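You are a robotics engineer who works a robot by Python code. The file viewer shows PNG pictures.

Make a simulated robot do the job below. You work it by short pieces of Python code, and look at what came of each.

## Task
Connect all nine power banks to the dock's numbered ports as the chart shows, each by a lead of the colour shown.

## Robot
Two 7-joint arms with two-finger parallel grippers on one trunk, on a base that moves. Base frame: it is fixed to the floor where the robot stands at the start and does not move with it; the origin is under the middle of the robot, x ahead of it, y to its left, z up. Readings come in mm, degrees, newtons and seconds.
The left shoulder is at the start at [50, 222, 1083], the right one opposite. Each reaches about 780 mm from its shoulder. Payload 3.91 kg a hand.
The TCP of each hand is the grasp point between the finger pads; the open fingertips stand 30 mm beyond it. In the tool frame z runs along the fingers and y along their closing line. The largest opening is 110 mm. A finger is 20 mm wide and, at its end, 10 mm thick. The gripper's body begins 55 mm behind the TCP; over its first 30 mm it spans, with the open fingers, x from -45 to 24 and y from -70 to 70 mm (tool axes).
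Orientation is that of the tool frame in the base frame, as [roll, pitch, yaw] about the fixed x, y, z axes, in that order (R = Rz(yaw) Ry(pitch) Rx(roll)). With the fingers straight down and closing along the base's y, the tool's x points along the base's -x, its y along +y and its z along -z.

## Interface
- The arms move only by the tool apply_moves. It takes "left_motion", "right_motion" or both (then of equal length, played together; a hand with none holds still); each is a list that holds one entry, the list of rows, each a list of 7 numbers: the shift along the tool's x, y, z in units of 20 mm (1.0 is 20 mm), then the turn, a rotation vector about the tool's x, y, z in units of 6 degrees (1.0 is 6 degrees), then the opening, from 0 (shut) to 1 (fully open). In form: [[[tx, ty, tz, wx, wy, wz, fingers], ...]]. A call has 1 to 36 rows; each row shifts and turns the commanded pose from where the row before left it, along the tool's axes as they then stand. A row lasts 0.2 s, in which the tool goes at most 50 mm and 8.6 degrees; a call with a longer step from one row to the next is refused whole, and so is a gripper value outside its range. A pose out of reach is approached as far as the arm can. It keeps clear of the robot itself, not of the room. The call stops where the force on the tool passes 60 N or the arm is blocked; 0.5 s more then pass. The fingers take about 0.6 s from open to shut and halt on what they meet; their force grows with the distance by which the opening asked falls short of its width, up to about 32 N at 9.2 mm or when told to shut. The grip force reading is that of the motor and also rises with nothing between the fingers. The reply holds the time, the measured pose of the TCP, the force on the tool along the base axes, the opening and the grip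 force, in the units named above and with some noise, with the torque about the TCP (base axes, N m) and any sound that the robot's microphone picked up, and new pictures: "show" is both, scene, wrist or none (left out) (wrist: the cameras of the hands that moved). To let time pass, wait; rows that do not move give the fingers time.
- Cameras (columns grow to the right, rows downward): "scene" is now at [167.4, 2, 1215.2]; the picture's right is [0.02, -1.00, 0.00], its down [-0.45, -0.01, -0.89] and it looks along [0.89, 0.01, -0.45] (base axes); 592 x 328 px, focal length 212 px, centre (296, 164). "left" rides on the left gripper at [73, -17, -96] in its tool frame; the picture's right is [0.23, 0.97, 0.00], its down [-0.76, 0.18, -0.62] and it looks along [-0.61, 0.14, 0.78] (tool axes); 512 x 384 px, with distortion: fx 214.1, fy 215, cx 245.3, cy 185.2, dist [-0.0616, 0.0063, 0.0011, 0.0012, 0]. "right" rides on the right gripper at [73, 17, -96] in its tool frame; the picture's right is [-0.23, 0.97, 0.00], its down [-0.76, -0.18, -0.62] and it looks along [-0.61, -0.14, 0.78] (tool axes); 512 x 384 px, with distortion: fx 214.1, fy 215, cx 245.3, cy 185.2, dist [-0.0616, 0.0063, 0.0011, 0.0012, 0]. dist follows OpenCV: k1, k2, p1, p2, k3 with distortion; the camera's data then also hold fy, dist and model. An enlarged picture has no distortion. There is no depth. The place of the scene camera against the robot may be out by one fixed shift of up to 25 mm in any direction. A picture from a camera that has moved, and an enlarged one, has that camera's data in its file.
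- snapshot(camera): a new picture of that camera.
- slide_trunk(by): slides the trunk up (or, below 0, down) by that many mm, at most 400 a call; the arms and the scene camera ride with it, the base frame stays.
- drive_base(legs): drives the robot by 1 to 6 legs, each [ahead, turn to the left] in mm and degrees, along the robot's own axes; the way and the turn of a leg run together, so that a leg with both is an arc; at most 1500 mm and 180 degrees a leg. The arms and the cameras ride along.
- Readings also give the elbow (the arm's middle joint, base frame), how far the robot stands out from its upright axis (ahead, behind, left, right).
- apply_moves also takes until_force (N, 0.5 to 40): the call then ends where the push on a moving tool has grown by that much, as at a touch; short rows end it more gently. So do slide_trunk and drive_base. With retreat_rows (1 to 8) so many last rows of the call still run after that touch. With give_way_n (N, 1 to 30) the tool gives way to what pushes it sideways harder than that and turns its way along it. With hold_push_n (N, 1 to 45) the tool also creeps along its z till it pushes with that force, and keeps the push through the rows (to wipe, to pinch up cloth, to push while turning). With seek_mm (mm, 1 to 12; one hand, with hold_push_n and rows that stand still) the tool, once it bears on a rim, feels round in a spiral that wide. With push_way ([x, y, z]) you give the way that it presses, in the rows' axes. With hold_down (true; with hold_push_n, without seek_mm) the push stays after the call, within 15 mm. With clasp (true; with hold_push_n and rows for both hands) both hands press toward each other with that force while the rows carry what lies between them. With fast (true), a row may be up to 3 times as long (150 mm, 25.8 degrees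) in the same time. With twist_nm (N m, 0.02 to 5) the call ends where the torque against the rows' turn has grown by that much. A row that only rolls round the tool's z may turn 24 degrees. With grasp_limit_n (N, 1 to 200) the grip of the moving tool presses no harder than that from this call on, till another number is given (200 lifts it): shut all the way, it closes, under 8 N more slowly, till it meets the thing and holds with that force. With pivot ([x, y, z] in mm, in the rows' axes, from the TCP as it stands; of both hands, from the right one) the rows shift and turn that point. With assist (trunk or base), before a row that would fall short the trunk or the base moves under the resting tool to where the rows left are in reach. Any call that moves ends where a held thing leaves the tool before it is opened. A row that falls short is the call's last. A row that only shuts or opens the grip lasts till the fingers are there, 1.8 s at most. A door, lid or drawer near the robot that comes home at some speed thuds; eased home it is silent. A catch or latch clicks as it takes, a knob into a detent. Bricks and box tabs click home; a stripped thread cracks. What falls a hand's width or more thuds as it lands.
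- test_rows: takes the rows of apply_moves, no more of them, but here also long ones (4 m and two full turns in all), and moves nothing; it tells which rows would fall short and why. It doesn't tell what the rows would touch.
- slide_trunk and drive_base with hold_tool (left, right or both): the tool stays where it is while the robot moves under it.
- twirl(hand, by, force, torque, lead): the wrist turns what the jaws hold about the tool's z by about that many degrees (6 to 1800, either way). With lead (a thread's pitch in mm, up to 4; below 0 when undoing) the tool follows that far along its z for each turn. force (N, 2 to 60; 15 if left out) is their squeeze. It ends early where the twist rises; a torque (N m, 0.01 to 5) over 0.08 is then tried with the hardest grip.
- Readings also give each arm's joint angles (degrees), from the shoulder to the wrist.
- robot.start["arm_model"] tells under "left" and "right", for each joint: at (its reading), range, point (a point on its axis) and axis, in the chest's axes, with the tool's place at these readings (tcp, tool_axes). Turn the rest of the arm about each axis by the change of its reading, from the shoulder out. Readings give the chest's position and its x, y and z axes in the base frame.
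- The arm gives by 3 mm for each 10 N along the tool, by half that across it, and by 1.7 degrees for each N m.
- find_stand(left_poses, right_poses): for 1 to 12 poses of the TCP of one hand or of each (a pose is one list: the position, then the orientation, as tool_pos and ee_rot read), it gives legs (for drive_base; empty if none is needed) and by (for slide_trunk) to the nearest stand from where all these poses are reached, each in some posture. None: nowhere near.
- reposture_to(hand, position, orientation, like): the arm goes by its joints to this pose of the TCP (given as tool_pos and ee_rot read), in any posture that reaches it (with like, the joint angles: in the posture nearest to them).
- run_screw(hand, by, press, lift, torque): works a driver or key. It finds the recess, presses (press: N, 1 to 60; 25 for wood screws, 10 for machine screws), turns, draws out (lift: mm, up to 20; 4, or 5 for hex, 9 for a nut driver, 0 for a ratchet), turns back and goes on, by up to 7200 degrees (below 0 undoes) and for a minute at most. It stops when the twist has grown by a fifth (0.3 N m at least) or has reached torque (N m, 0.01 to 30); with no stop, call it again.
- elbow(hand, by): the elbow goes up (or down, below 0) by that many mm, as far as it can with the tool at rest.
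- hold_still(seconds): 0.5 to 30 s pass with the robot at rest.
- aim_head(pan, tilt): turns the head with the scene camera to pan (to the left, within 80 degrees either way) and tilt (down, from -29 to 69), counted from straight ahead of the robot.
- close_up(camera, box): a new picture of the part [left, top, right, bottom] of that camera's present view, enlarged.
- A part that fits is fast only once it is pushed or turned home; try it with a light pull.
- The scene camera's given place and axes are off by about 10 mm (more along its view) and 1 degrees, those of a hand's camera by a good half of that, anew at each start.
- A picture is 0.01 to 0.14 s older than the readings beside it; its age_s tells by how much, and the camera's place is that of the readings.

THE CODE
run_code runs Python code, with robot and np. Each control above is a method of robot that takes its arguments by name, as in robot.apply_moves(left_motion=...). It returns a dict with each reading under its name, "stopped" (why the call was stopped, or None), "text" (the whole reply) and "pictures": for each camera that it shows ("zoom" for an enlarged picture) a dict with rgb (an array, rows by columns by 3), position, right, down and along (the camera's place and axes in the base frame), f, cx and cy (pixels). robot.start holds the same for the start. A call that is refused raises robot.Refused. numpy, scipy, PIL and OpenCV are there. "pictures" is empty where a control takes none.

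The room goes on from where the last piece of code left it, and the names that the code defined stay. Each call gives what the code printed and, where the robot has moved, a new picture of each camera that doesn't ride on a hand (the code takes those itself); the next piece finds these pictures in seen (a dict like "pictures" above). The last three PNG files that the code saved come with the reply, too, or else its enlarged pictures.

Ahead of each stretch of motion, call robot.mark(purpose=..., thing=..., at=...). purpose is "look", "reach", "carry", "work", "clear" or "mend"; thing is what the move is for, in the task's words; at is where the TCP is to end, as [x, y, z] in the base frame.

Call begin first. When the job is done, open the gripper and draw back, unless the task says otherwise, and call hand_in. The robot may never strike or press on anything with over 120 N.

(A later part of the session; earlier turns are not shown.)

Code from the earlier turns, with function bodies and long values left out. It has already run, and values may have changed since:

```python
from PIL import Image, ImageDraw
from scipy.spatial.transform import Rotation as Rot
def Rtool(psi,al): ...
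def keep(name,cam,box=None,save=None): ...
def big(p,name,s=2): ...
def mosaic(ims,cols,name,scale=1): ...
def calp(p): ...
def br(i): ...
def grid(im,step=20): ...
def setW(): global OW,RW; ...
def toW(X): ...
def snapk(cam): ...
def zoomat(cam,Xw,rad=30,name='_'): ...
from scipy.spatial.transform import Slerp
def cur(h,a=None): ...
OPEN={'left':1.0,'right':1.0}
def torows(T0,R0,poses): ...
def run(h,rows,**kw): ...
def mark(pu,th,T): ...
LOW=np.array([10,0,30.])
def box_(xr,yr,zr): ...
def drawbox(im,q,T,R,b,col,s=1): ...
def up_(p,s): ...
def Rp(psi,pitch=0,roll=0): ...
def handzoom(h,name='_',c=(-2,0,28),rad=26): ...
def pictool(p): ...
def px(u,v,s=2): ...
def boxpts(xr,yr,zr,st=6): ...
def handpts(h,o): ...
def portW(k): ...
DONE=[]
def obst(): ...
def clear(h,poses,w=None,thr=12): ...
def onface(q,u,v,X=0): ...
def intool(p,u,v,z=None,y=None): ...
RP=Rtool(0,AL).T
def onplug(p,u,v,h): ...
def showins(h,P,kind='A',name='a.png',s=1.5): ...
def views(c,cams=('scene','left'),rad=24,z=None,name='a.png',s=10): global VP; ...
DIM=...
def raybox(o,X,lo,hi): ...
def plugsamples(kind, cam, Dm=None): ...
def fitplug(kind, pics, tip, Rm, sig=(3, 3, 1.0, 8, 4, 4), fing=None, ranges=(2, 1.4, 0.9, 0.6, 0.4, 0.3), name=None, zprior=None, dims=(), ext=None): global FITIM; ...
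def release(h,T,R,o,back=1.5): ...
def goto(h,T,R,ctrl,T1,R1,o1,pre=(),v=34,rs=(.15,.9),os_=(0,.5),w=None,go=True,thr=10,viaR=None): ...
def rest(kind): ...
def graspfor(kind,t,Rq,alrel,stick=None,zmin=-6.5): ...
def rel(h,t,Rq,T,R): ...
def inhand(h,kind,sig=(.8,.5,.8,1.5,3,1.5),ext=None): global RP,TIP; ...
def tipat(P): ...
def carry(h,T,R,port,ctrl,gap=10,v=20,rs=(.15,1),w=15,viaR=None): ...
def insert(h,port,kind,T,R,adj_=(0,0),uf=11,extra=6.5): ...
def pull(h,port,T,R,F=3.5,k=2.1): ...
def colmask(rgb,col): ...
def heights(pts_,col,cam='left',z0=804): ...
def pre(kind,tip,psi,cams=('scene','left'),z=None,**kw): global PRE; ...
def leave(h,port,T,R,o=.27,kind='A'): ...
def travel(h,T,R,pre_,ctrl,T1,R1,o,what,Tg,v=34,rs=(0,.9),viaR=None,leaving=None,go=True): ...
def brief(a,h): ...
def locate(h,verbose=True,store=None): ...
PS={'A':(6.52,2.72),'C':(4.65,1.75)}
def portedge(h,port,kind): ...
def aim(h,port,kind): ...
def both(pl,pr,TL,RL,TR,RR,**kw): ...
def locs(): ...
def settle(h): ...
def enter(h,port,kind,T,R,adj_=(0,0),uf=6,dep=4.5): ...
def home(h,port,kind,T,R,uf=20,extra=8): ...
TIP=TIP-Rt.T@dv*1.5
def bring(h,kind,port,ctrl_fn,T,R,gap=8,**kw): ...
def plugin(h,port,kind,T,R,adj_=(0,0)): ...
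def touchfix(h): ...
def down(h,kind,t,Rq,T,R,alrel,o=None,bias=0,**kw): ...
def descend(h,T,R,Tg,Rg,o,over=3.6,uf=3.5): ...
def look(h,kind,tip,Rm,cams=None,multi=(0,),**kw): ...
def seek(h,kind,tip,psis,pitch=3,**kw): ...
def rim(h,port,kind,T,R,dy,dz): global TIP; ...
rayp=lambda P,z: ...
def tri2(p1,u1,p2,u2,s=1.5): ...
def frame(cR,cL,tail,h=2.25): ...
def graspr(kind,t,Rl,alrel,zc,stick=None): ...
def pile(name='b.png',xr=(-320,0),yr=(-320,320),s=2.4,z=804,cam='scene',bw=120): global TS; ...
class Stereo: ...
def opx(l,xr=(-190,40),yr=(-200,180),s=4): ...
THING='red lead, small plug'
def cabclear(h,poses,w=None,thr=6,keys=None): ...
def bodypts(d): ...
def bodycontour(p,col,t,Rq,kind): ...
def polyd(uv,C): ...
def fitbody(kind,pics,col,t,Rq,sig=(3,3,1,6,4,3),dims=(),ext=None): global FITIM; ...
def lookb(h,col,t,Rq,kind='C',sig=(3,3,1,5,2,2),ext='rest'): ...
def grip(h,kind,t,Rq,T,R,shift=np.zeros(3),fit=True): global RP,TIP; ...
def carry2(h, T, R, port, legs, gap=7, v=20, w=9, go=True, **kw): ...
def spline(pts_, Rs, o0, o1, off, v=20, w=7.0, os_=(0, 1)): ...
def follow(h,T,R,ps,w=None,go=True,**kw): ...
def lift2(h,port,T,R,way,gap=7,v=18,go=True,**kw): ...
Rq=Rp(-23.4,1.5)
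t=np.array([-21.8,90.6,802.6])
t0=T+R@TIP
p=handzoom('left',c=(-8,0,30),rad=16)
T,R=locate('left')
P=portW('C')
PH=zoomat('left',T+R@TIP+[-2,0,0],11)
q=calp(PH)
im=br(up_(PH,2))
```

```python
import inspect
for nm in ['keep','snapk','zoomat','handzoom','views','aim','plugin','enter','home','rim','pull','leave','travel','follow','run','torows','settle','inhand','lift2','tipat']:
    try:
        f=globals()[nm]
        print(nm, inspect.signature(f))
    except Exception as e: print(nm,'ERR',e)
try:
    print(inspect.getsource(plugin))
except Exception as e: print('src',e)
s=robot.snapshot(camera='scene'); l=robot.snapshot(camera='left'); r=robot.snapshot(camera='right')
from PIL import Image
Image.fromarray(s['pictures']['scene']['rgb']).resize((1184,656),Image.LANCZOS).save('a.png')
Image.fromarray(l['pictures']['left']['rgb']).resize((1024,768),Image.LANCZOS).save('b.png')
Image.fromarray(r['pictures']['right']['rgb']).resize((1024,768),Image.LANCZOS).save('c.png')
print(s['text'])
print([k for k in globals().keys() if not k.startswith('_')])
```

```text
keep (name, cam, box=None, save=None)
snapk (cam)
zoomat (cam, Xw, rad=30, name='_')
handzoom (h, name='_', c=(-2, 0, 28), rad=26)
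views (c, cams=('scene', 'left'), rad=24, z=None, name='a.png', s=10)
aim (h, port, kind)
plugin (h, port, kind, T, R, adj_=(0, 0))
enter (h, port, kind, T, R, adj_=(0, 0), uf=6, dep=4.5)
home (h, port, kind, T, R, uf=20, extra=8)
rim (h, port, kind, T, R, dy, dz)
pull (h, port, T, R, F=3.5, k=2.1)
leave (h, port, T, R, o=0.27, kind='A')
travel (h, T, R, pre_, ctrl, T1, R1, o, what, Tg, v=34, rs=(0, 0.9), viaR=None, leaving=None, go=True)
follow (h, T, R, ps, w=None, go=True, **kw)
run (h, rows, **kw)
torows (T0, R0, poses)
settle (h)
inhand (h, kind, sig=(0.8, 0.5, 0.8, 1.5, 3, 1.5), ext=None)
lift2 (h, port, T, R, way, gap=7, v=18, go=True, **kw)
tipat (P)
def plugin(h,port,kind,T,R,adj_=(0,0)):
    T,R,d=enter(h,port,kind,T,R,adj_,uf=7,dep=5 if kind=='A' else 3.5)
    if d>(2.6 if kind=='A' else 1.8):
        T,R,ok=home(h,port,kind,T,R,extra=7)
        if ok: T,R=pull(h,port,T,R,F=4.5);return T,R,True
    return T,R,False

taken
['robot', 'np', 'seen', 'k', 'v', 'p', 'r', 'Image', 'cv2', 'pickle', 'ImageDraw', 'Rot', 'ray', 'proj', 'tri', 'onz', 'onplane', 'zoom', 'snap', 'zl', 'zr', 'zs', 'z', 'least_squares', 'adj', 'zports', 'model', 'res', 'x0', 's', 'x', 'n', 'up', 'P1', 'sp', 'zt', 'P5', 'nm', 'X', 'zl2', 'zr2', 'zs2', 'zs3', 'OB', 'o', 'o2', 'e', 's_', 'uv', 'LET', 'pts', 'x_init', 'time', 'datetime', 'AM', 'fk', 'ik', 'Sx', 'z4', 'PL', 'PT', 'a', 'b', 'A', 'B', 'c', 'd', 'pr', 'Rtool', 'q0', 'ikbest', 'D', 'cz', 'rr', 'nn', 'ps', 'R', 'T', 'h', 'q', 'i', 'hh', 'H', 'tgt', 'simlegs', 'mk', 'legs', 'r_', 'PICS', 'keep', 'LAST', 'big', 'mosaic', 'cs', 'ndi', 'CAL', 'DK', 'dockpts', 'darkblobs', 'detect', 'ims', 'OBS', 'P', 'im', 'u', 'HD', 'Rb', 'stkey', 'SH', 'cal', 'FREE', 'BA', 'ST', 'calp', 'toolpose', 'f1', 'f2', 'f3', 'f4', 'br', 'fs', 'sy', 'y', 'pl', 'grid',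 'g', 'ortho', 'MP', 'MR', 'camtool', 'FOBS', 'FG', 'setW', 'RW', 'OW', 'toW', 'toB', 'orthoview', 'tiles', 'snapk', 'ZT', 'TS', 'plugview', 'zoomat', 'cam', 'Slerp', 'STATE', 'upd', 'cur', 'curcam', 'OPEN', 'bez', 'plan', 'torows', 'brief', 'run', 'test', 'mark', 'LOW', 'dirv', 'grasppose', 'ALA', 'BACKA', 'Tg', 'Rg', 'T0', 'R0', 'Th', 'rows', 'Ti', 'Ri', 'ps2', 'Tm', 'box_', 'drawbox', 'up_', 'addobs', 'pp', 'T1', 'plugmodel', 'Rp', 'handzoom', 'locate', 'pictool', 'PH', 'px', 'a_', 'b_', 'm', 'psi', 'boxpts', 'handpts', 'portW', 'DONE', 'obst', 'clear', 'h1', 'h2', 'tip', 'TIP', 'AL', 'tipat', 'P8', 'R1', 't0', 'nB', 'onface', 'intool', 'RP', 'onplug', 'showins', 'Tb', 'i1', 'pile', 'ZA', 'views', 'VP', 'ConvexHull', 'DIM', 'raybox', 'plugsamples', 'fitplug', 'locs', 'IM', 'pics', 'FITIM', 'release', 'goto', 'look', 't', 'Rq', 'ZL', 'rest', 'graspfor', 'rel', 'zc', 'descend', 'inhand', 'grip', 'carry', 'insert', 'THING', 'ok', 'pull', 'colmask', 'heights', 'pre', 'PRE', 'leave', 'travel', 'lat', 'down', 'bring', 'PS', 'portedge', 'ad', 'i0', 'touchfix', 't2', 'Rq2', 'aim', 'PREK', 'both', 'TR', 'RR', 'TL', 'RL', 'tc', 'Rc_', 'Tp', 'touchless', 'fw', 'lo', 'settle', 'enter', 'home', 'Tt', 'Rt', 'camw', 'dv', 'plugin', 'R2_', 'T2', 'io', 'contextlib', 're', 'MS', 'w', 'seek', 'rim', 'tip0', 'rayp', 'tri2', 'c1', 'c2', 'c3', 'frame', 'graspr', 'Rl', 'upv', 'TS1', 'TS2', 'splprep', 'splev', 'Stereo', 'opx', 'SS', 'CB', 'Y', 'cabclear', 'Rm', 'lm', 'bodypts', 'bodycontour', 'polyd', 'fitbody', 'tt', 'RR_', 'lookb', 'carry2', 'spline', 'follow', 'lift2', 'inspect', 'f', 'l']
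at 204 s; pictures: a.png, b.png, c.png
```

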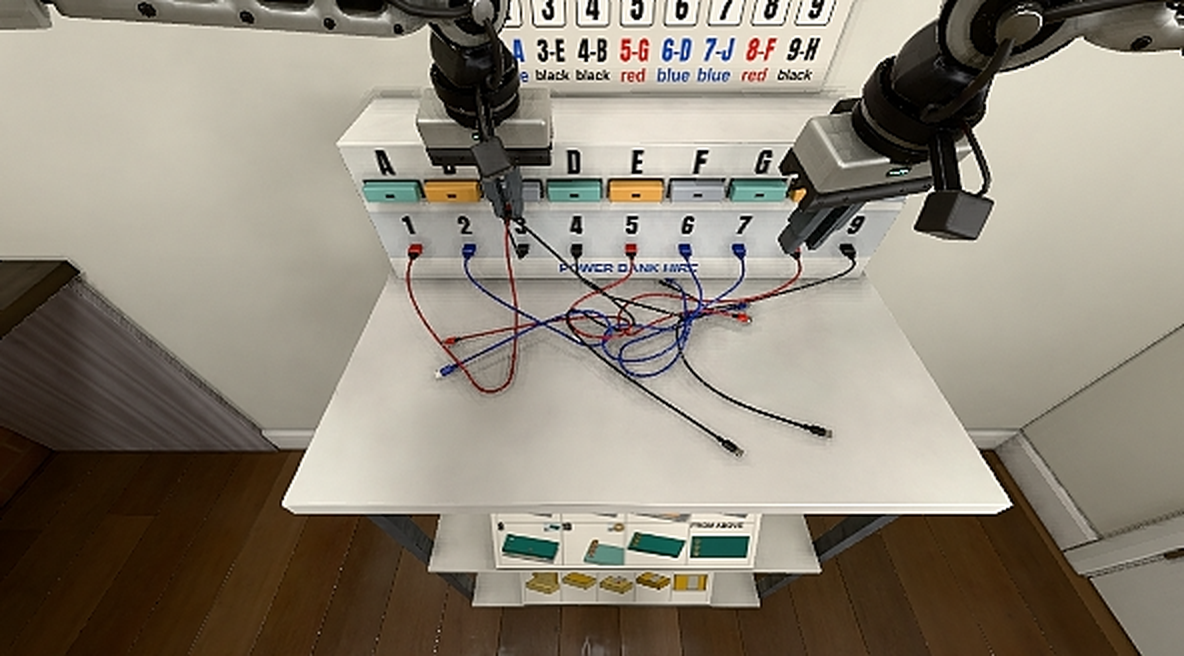

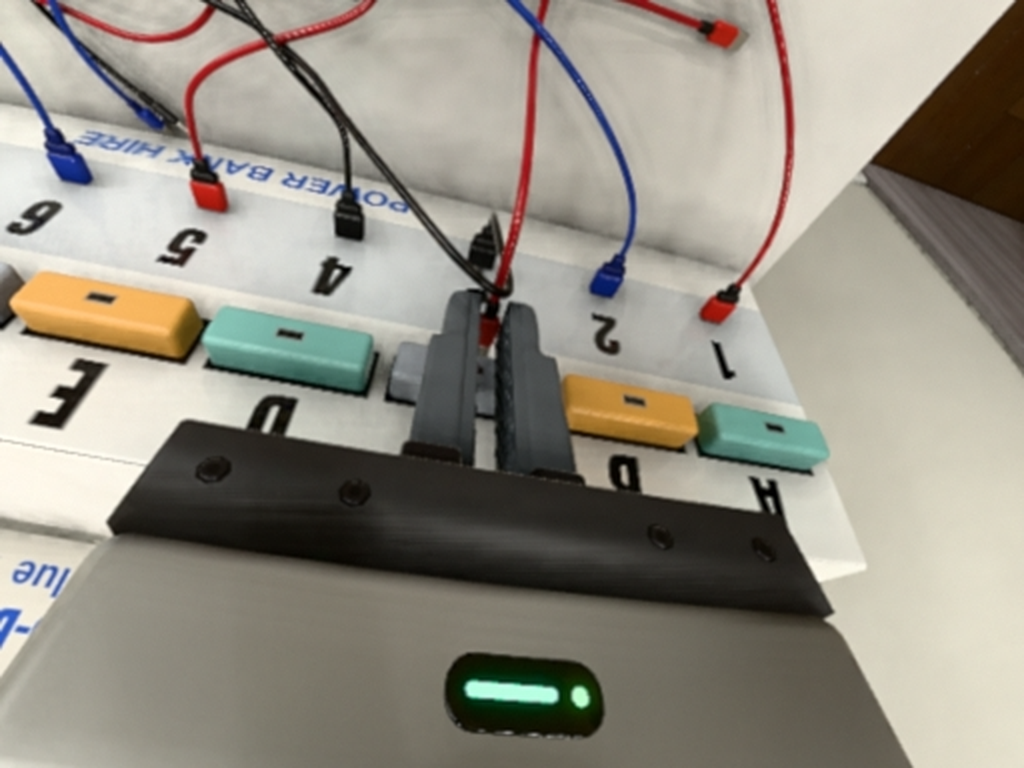

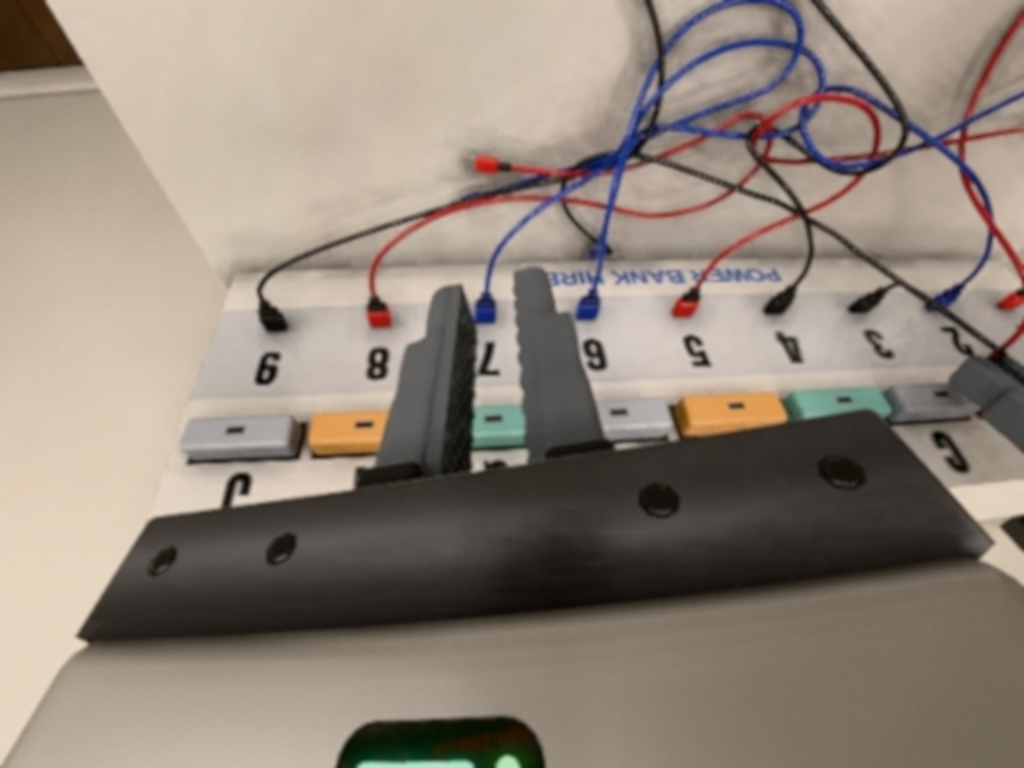

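```python
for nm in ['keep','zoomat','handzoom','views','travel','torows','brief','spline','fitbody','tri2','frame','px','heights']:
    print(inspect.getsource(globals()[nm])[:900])
T,R=cur('left');print(T,TIP,OPEN)
a=zoomat('scene',np.array([-55,140,915]),70);b=zoomat('left',np.array([-55,144,935]),40);c=zoomat('right',np.array([-55,135,915]),70)
for p,n in zip((a,b,c),'abc'): Image.fromarray(p['rgb']).resize((p['rgb'].shape[1]*2,p['rgb'].shape[0]*2),Image.LANCZOS).save(n+'.png')
```

```text
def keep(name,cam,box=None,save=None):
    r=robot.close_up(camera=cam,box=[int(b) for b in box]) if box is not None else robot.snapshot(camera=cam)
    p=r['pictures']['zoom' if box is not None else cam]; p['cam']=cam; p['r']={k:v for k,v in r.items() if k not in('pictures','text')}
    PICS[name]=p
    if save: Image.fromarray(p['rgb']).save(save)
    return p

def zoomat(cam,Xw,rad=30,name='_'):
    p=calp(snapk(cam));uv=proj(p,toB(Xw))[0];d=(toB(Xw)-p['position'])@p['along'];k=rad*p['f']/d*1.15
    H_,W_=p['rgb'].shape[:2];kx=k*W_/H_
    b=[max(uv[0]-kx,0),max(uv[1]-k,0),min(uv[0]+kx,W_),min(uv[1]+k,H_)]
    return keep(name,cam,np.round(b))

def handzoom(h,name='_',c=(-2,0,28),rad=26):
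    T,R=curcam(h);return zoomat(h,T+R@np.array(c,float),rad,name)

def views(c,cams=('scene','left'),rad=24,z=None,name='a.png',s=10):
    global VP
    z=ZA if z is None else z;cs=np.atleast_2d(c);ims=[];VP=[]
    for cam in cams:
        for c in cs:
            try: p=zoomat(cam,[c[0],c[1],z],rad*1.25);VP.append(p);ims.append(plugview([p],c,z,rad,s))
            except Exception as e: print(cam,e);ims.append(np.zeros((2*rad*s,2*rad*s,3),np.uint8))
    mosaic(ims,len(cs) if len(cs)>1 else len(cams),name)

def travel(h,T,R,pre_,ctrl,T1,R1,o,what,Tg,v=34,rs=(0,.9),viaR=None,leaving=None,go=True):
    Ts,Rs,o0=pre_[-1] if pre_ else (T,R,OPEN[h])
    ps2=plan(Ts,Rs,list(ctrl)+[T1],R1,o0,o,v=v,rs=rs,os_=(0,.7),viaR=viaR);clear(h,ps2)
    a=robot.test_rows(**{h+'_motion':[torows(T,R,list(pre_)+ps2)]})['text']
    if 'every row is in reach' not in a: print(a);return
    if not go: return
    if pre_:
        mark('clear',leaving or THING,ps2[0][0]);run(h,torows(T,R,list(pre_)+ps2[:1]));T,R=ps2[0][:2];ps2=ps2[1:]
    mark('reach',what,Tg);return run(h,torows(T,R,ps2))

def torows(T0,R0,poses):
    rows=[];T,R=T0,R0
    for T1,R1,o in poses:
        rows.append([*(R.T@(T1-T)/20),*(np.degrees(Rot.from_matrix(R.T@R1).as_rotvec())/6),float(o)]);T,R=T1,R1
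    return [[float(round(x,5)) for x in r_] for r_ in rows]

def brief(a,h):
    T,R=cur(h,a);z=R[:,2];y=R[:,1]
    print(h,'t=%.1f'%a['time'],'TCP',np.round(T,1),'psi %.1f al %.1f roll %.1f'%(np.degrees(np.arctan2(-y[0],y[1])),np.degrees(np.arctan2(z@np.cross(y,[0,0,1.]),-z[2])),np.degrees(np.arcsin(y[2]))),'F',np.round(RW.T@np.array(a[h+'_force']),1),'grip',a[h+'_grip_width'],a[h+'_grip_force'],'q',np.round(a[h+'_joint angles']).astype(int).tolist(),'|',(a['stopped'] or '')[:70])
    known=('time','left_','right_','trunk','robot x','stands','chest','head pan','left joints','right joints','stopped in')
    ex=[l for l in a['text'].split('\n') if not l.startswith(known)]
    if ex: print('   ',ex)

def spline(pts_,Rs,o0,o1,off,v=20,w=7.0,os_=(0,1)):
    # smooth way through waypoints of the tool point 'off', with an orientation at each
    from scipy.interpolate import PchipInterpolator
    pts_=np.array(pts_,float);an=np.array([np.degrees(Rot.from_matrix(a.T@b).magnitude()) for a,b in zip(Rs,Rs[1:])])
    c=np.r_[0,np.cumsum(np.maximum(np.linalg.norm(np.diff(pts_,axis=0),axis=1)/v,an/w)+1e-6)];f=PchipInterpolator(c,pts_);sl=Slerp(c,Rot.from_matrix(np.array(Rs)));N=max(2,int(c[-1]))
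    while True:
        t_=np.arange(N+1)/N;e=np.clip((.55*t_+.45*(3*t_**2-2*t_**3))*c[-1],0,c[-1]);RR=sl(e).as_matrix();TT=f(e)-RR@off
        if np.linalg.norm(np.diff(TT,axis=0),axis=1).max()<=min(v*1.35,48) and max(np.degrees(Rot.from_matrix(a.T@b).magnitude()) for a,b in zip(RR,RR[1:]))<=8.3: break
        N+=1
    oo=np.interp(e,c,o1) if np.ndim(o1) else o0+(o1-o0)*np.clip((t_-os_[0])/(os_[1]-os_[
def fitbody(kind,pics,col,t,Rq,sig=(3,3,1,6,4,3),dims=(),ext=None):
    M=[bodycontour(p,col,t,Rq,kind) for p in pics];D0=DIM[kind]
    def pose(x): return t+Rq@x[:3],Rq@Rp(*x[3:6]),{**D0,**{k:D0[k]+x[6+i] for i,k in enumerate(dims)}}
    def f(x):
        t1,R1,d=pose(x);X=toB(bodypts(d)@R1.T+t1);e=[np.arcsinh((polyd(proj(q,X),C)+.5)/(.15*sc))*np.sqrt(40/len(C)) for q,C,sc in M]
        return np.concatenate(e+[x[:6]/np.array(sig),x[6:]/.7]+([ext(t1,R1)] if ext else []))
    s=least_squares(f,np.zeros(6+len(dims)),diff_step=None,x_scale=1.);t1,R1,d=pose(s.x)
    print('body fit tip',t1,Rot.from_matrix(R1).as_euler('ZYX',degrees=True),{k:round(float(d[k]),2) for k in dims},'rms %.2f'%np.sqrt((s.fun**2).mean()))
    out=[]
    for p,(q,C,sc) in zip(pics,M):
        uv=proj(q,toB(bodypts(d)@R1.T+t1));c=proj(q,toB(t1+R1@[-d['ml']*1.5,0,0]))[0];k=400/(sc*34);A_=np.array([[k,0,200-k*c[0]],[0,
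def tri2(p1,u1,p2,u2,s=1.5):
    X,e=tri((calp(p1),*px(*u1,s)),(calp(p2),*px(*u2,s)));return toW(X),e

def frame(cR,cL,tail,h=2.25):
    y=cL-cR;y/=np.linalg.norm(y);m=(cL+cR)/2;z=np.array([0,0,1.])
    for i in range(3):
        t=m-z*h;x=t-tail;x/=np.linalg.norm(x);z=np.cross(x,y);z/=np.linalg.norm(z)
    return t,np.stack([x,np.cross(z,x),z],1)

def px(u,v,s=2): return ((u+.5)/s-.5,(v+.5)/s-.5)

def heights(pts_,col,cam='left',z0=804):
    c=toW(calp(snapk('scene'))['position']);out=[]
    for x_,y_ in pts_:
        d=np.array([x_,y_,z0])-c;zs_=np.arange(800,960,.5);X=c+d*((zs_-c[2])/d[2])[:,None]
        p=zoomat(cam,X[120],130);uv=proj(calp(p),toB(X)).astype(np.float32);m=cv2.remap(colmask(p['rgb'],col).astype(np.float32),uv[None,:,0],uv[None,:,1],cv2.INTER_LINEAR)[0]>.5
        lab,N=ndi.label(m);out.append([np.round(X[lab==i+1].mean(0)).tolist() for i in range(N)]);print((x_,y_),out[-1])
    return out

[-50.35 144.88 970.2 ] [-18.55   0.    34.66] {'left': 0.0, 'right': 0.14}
at 204 s; pictures: a.png, b.png, c.png
```

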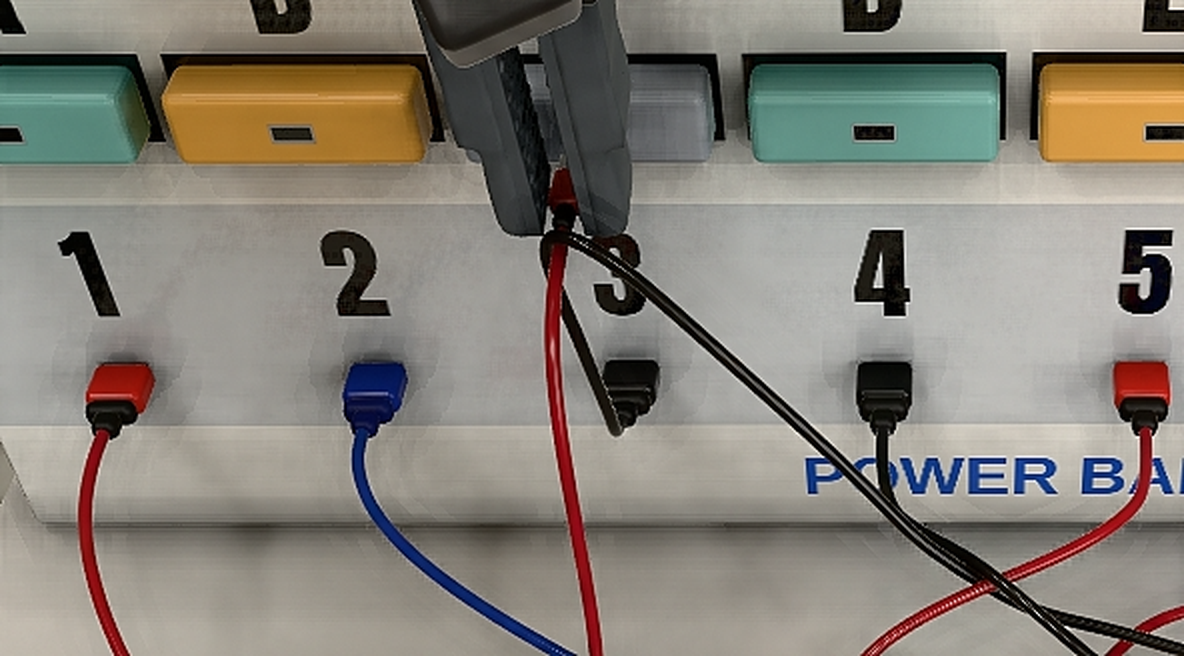

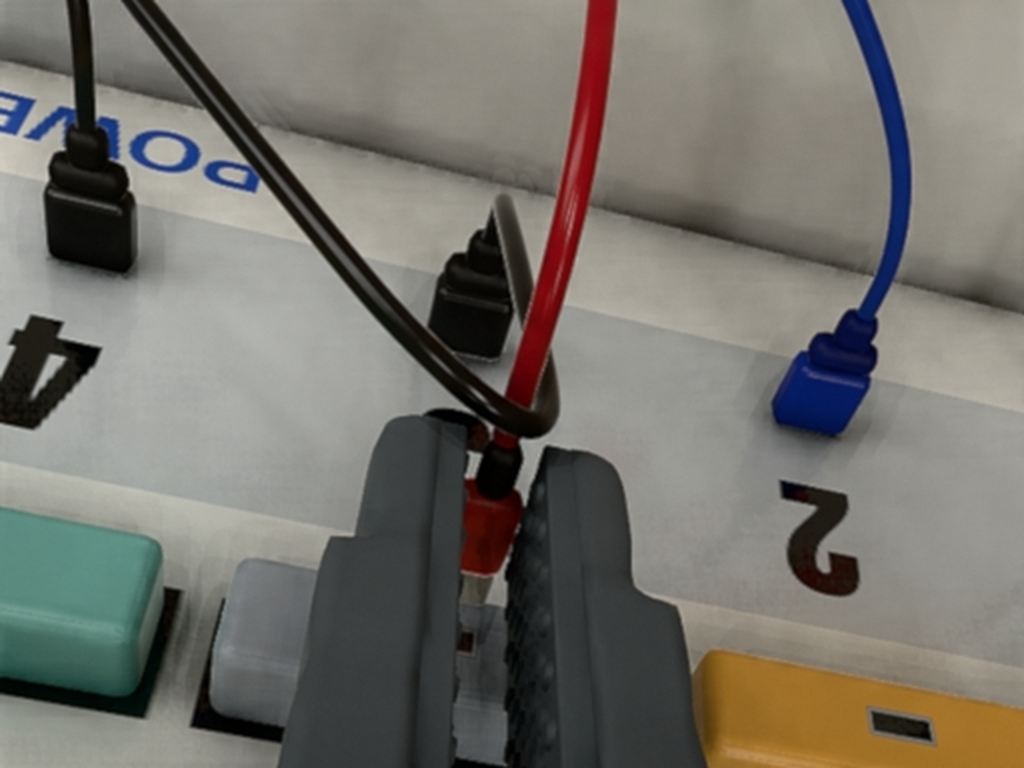

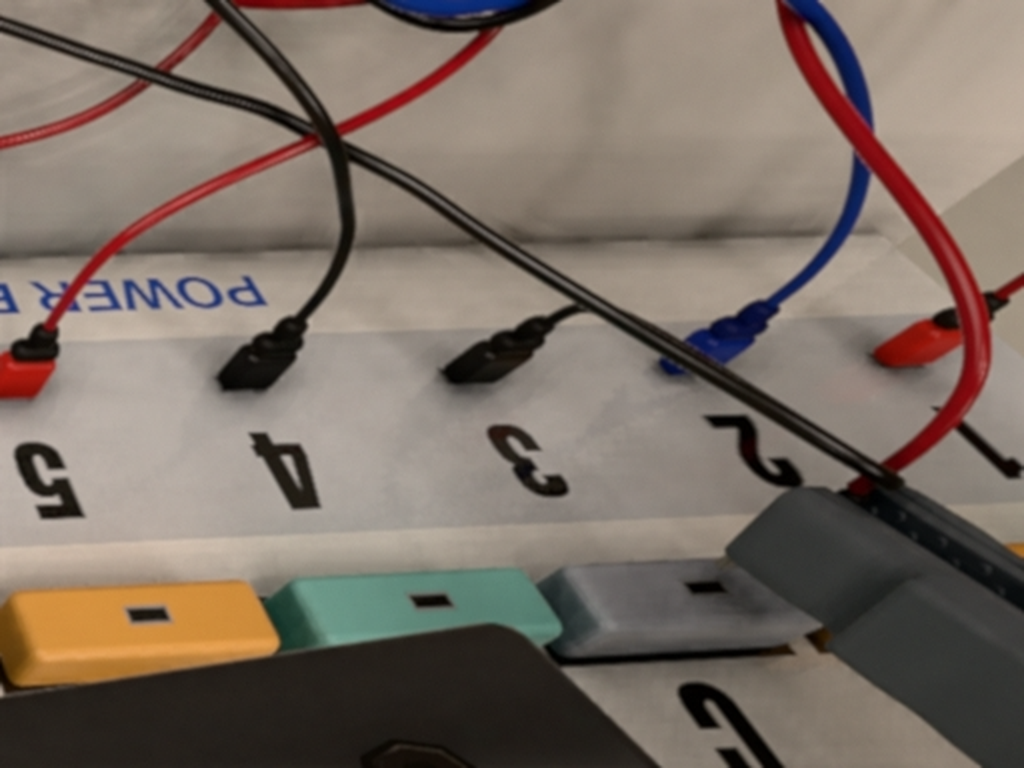

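```python
T,R=aim('left','C','C');print(LOW,THING,DIM['C'],PS)
print(RW.T@np.array(snapk('left')['r']['left_force']))
```

```text
locate left ['A', 'B', 'D', 'E'] corr [ 0.57 -0.96 -0.25  0.02 -0.1   0.01] res 0.8 TCP [-50.24 144.5  971.36]
port offset y 0.14 z 0.16 (spread 0.04 2.44)
port offset y 0.03 z -0.06 (spread 0.04 1.42)
fit C tip [-23.57 144.3  942.48] psi,pitch(down+),roll [-0.23 -2.45  0.18] centre z 941.89 good 9/10 {}
low corner in plug frame [-29.02  -0.05  -1.52] front corner [-9.45  0.02  2.6 ] low z 939.7 rel [  0.2 -11.9  -0.1]
tip [-7.54  0.52 -2.35] [-0.23 -2.45  0.18]
[10.  0. 30.] red lead, small plug {'ml': 6.7, 'mw': 4.15, 'mh': 1.25, 'mr': 1.1, 'ol': 14.5, 'ow': 4.55, 'oh': 2.9, 'orr': 2.0} {'A': (6.52, 2.72), 'C': (4.65, 1.75)}
Traceback (most recent call last):
  File "code130", line 2, in <module>
    print(RW.T@np.array(snapk('left')['r']['left_force']))
                        ~~~~~~~~~~~~~~~~~~^^^^^^^^^^^^^^
KeyError: 'left_force'
at 204 s; pictures: a.png
```

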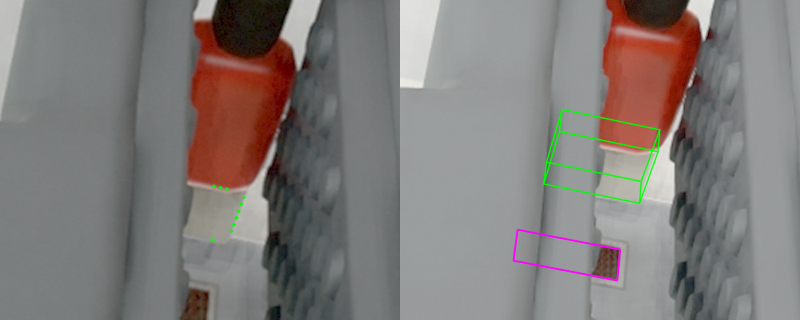

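```python
Tr,Rr=locate('right')
T,R=pictool(snapk('left'));t=T+R@TIP;Rq=R@RP
ims=[]
for cam in('right','scene','left'):
    if cam=='scene': locs()
    p=zoomat(cam,t+Rq@[-12,0,0],22 if cam!='left' else 20);q=calp(p);im=br(up_(p,1.5));raw=im.copy()
    d=DIM['C']
    drawbox(im,q,t,Rq,box_((-6.7,0),(-4.15,4.15),(-1.25,1.25)),(0,255,0),1.5)
    drawbox(im,q,t,Rq,box_((-21.2,-6.7),(-4.55,4.55),(-2.9,2.9)),(0,255,255),1.5)
    drawbox(im,q,t,Rq,box_((-28.2,-21.2),(-2.3,2.3),(-2.3,2.3)),(255,255,0),1.5)
    drawbox(im,q,portW('C'),np.eye(3),box_((0,0),(-4.65,4.65),(-1.75,1.75)),(255,0,255),1.5)
    mosaic([raw,im],2,{'right':'a','scene':'b','left':'c'}[cam]+'.png')
```

```text
locate right ['D', 'E', 'F', 'G', 'H', 'J'] corr [-0.65 -0.29 -0.88  0.01 -0.08 -0.06] res 0.7 TCP [-134.03 -150.2   987.5 ]
scene corr [-0.01  0.14  0.06 -0.   -0.   -0.01] 7
at 204 s; pictures: a.png, b.png, c.png
```

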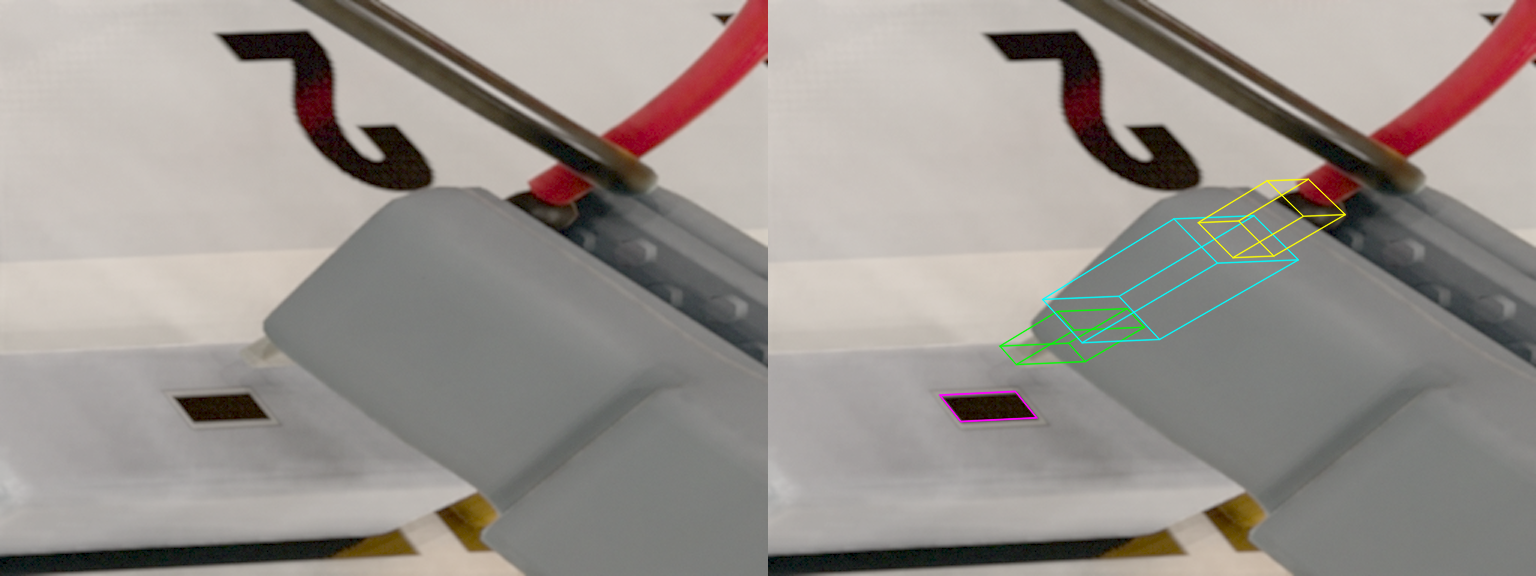

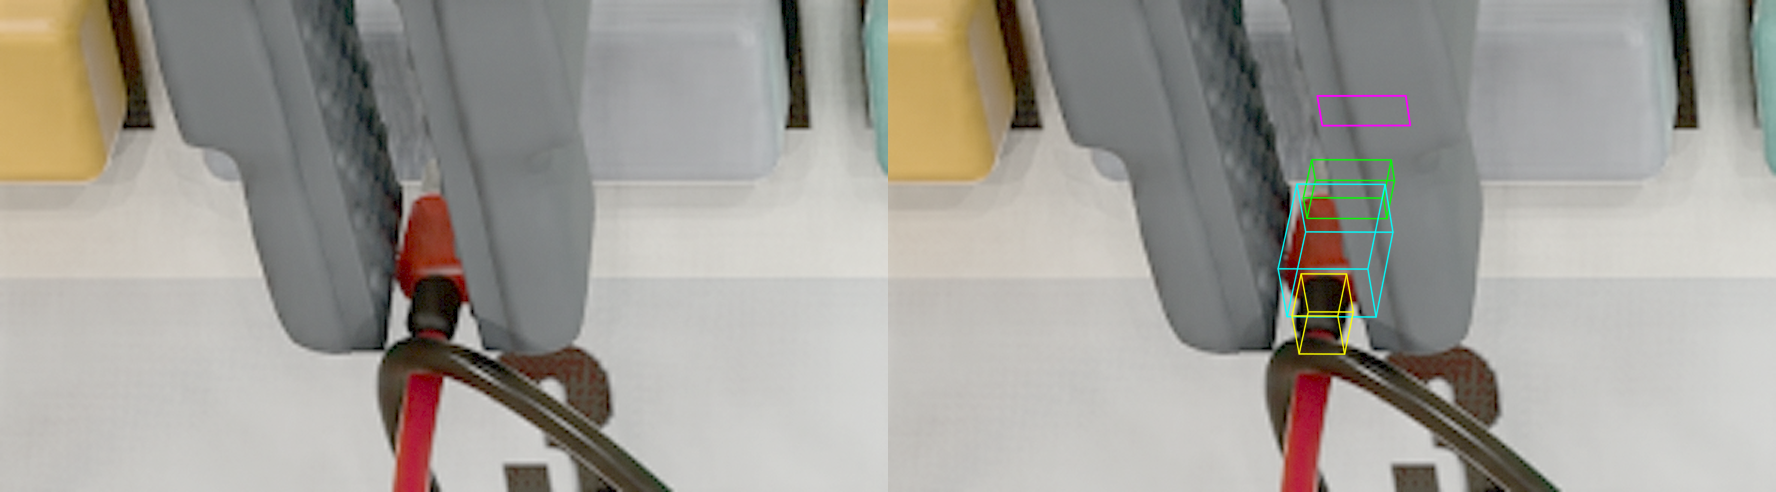

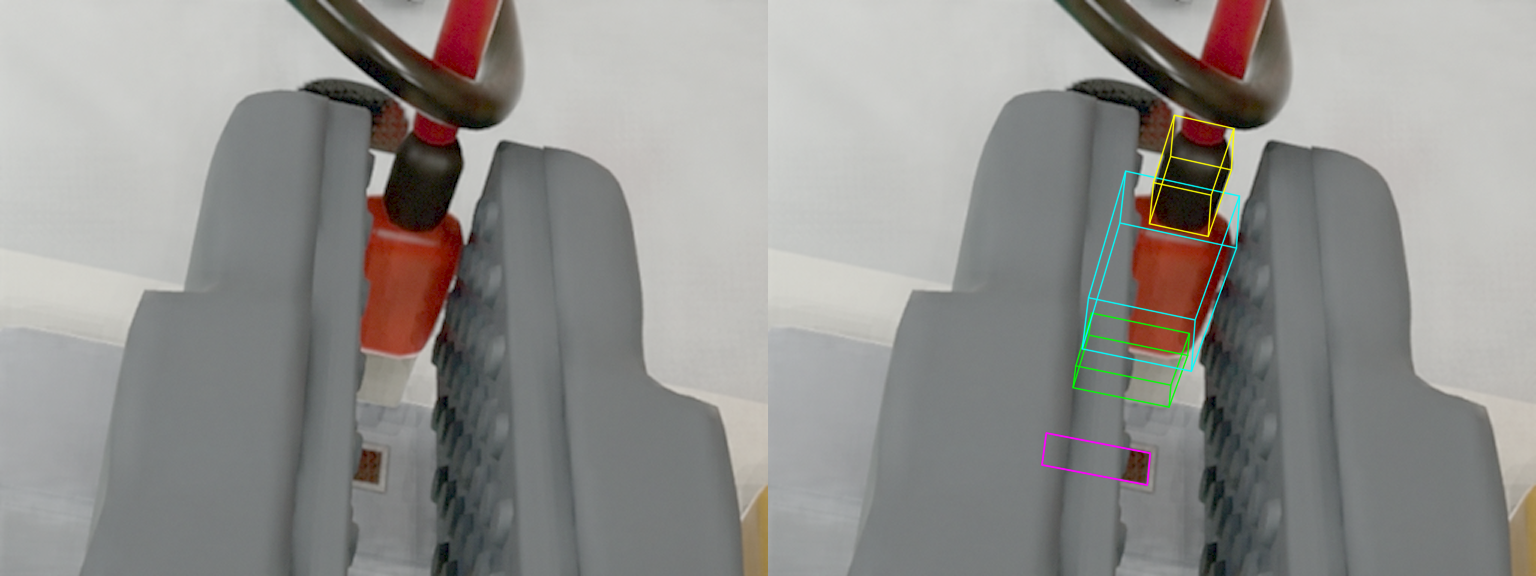

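```python
camw=toW(calp(snapk('left'))['position']);dv=t-camw;dv/=np.linalg.norm(dv);TIP=TIP-R.T@dv*.4
T,R,d=enter('left','C','C',T,R,(0.3,0.3),uf=5,dep=3.5)
```

```text
left t=205.6 TCP [-39.8 143.7 973.7] psi -0.1 al 11.2 roll 0.0 F [-1.1 -0.8 -5.8] grip 8.3 32.5 q [103, 23, -109, 75, -83, 72, -130] | stopped in row 5 (left hand): the force on the tool changed by as much
tip [ 0.75 -0.35  0.2 ]
at 206 s; pictures: scene, b.png
```

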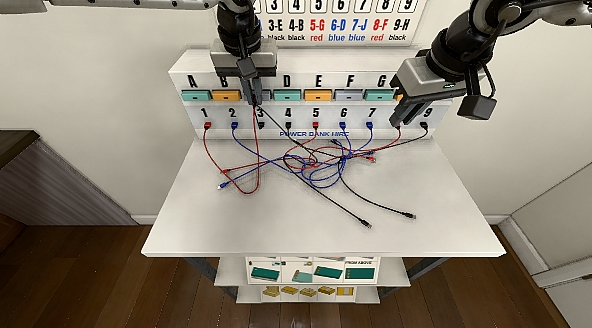

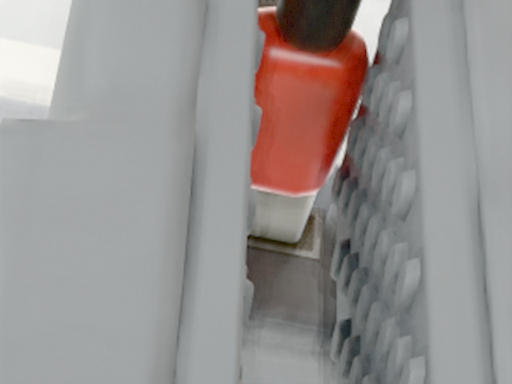

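```python
def side(h,port,kind='C',cams=None,rad=22):
    T,R=pictool(snapk(h));t=T+R@TIP;Rq=R@RP;o='right' if h=='left' else 'left';out=[]
    for cam in cams or(o,h):
        if cam=='scene': locs()
        elif cam!=h: locate(cam,False)
        p=zoomat(cam,t+Rq@[-12,0,0],rad if cam!=h else 18);q=calp(p);im=br(up_(p,1.5));raw=im.copy()
        drawbox(im,q,t,Rq,box_((-6.7,0),(-4.15,4.15),(-1.25,1.25)),(0,255,0),1.5)
        drawbox(im,q,t,Rq,box_((-21.2,-6.7),(-4.55,4.55),(-2.9,2.9)),(0,255,255),1.5)
        drawbox(im,q,t,Rq,box_((-28.2,-21.2),(-2.3,2.3),(-2.3,2.3)),(255,255,0),1.5)
        if port: drawbox(im,q,portW(port),np.eye(3),box_((0,0),(-4.65,4.65),(-1.75,1.75)),(255,0,255),1.5)
        out.append(raw);out.append(im)
    for i in range(len(out)//2): mosaic(out[2*i:2*i+2],2,'abc'[i]+'.png')
side('left','C')
p=zoomat('scene',np.array([-60,30,840]),130);Image.fromarray(up_(p,2)).save('c.png')
```

```text
at 206 s; pictures: a.png, b.png, c.png
```

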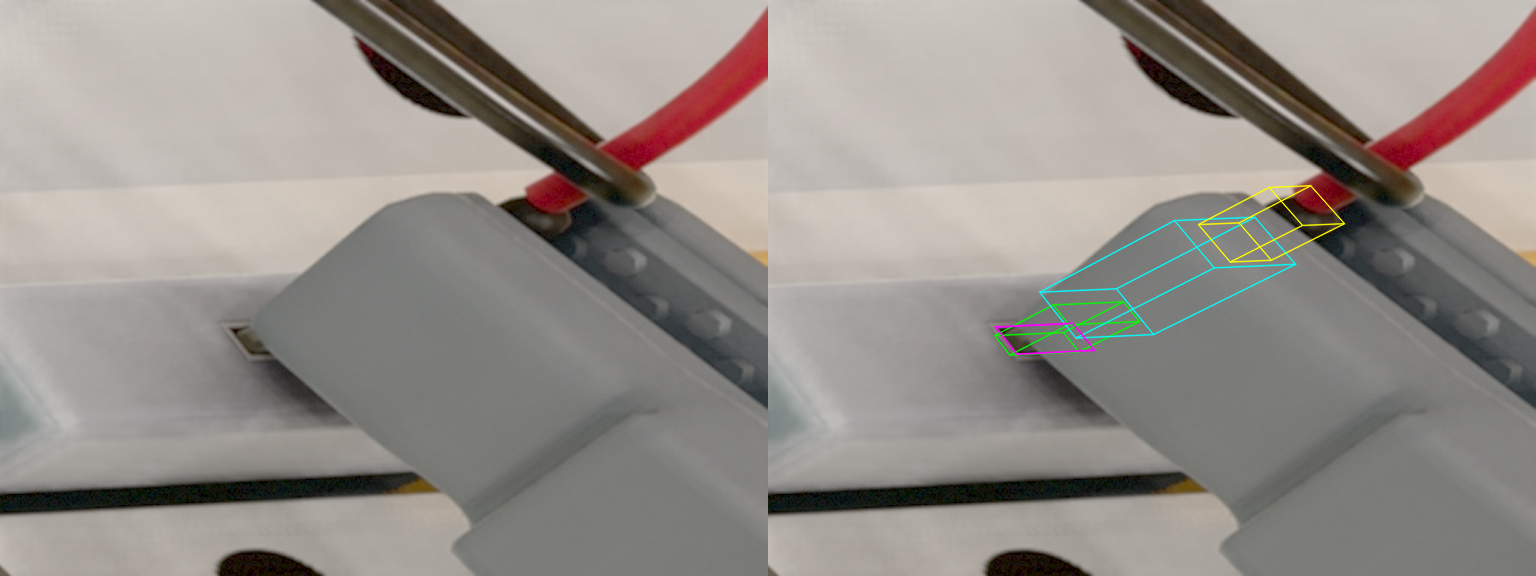

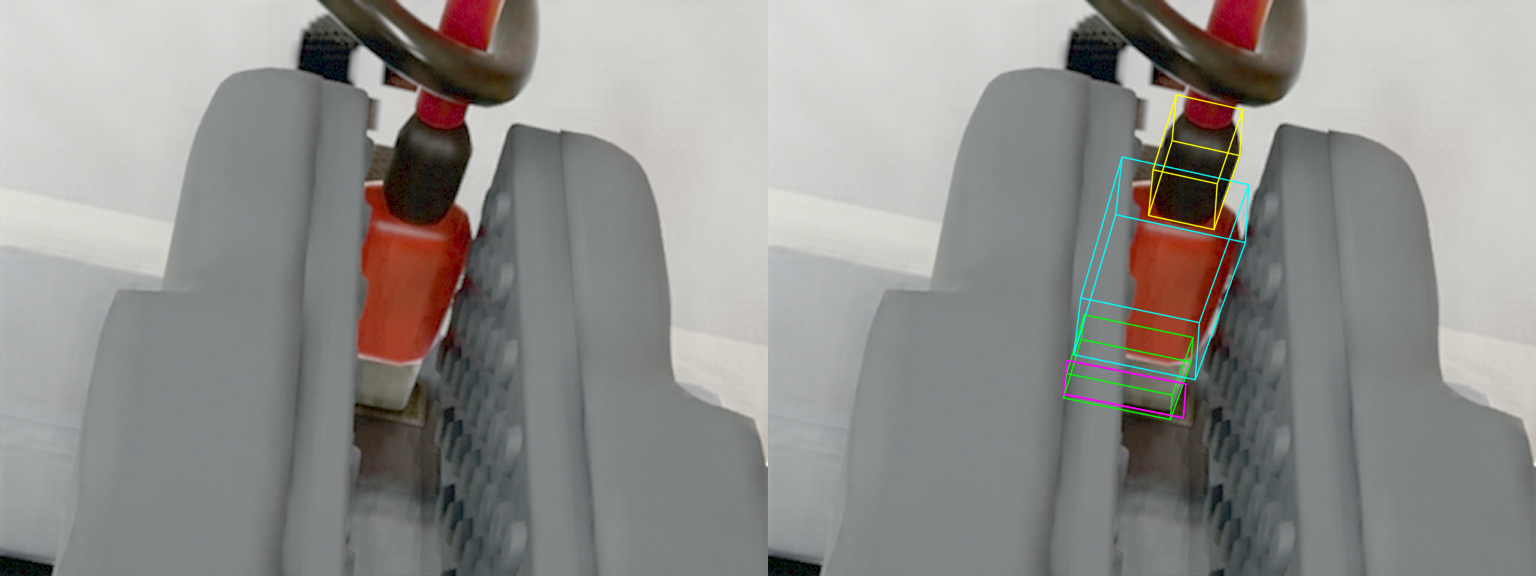

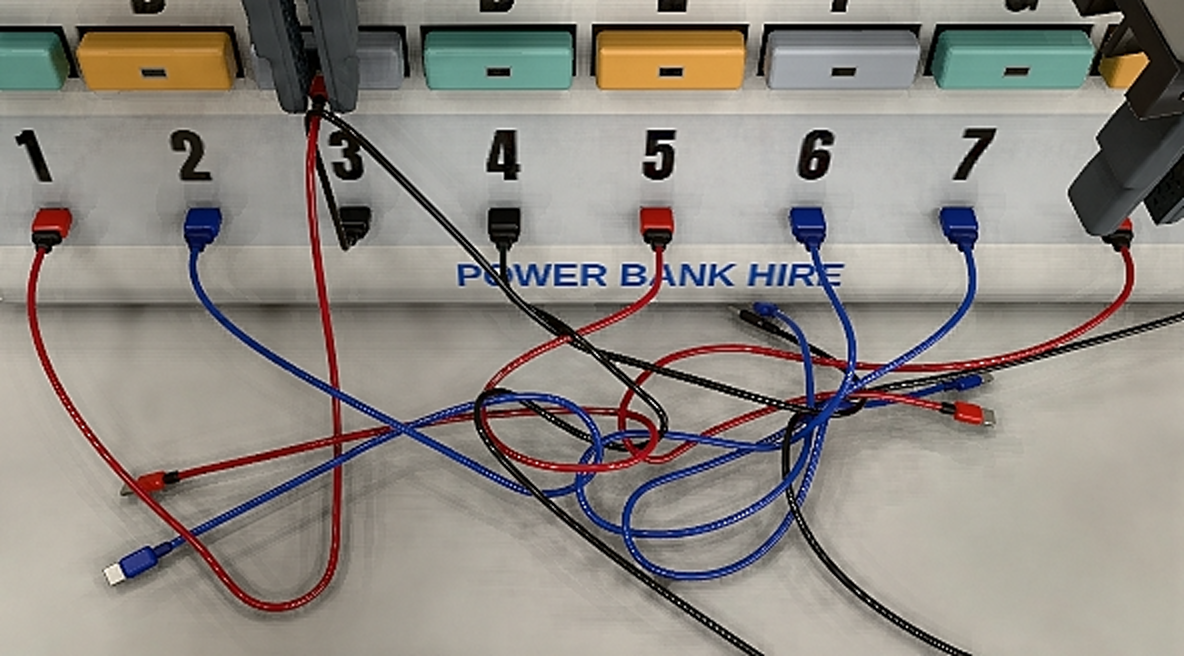

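```python
a=run('left',torows(T,R,[(T+[x_,.45,-.2],R,0) for x_ in(.4,1.8,3.6)]),until_force=7);settle('left')
T,R=locate('left',False);print(T+R@TIP-portW('C'));side('left','C')
```

```text
left t=206.3 TCP [-39.6 143.9 973.7] psi 0.1 al 11.2 roll -0.2 F [-5.7 -2.  -6.8] grip 8.3 31.7 q [103, 23, -109, 74, -83, 72, -130] | 
[ 0.96 -0.2   0.23]
at 206 s; pictures: scene, a.png, b.png
```

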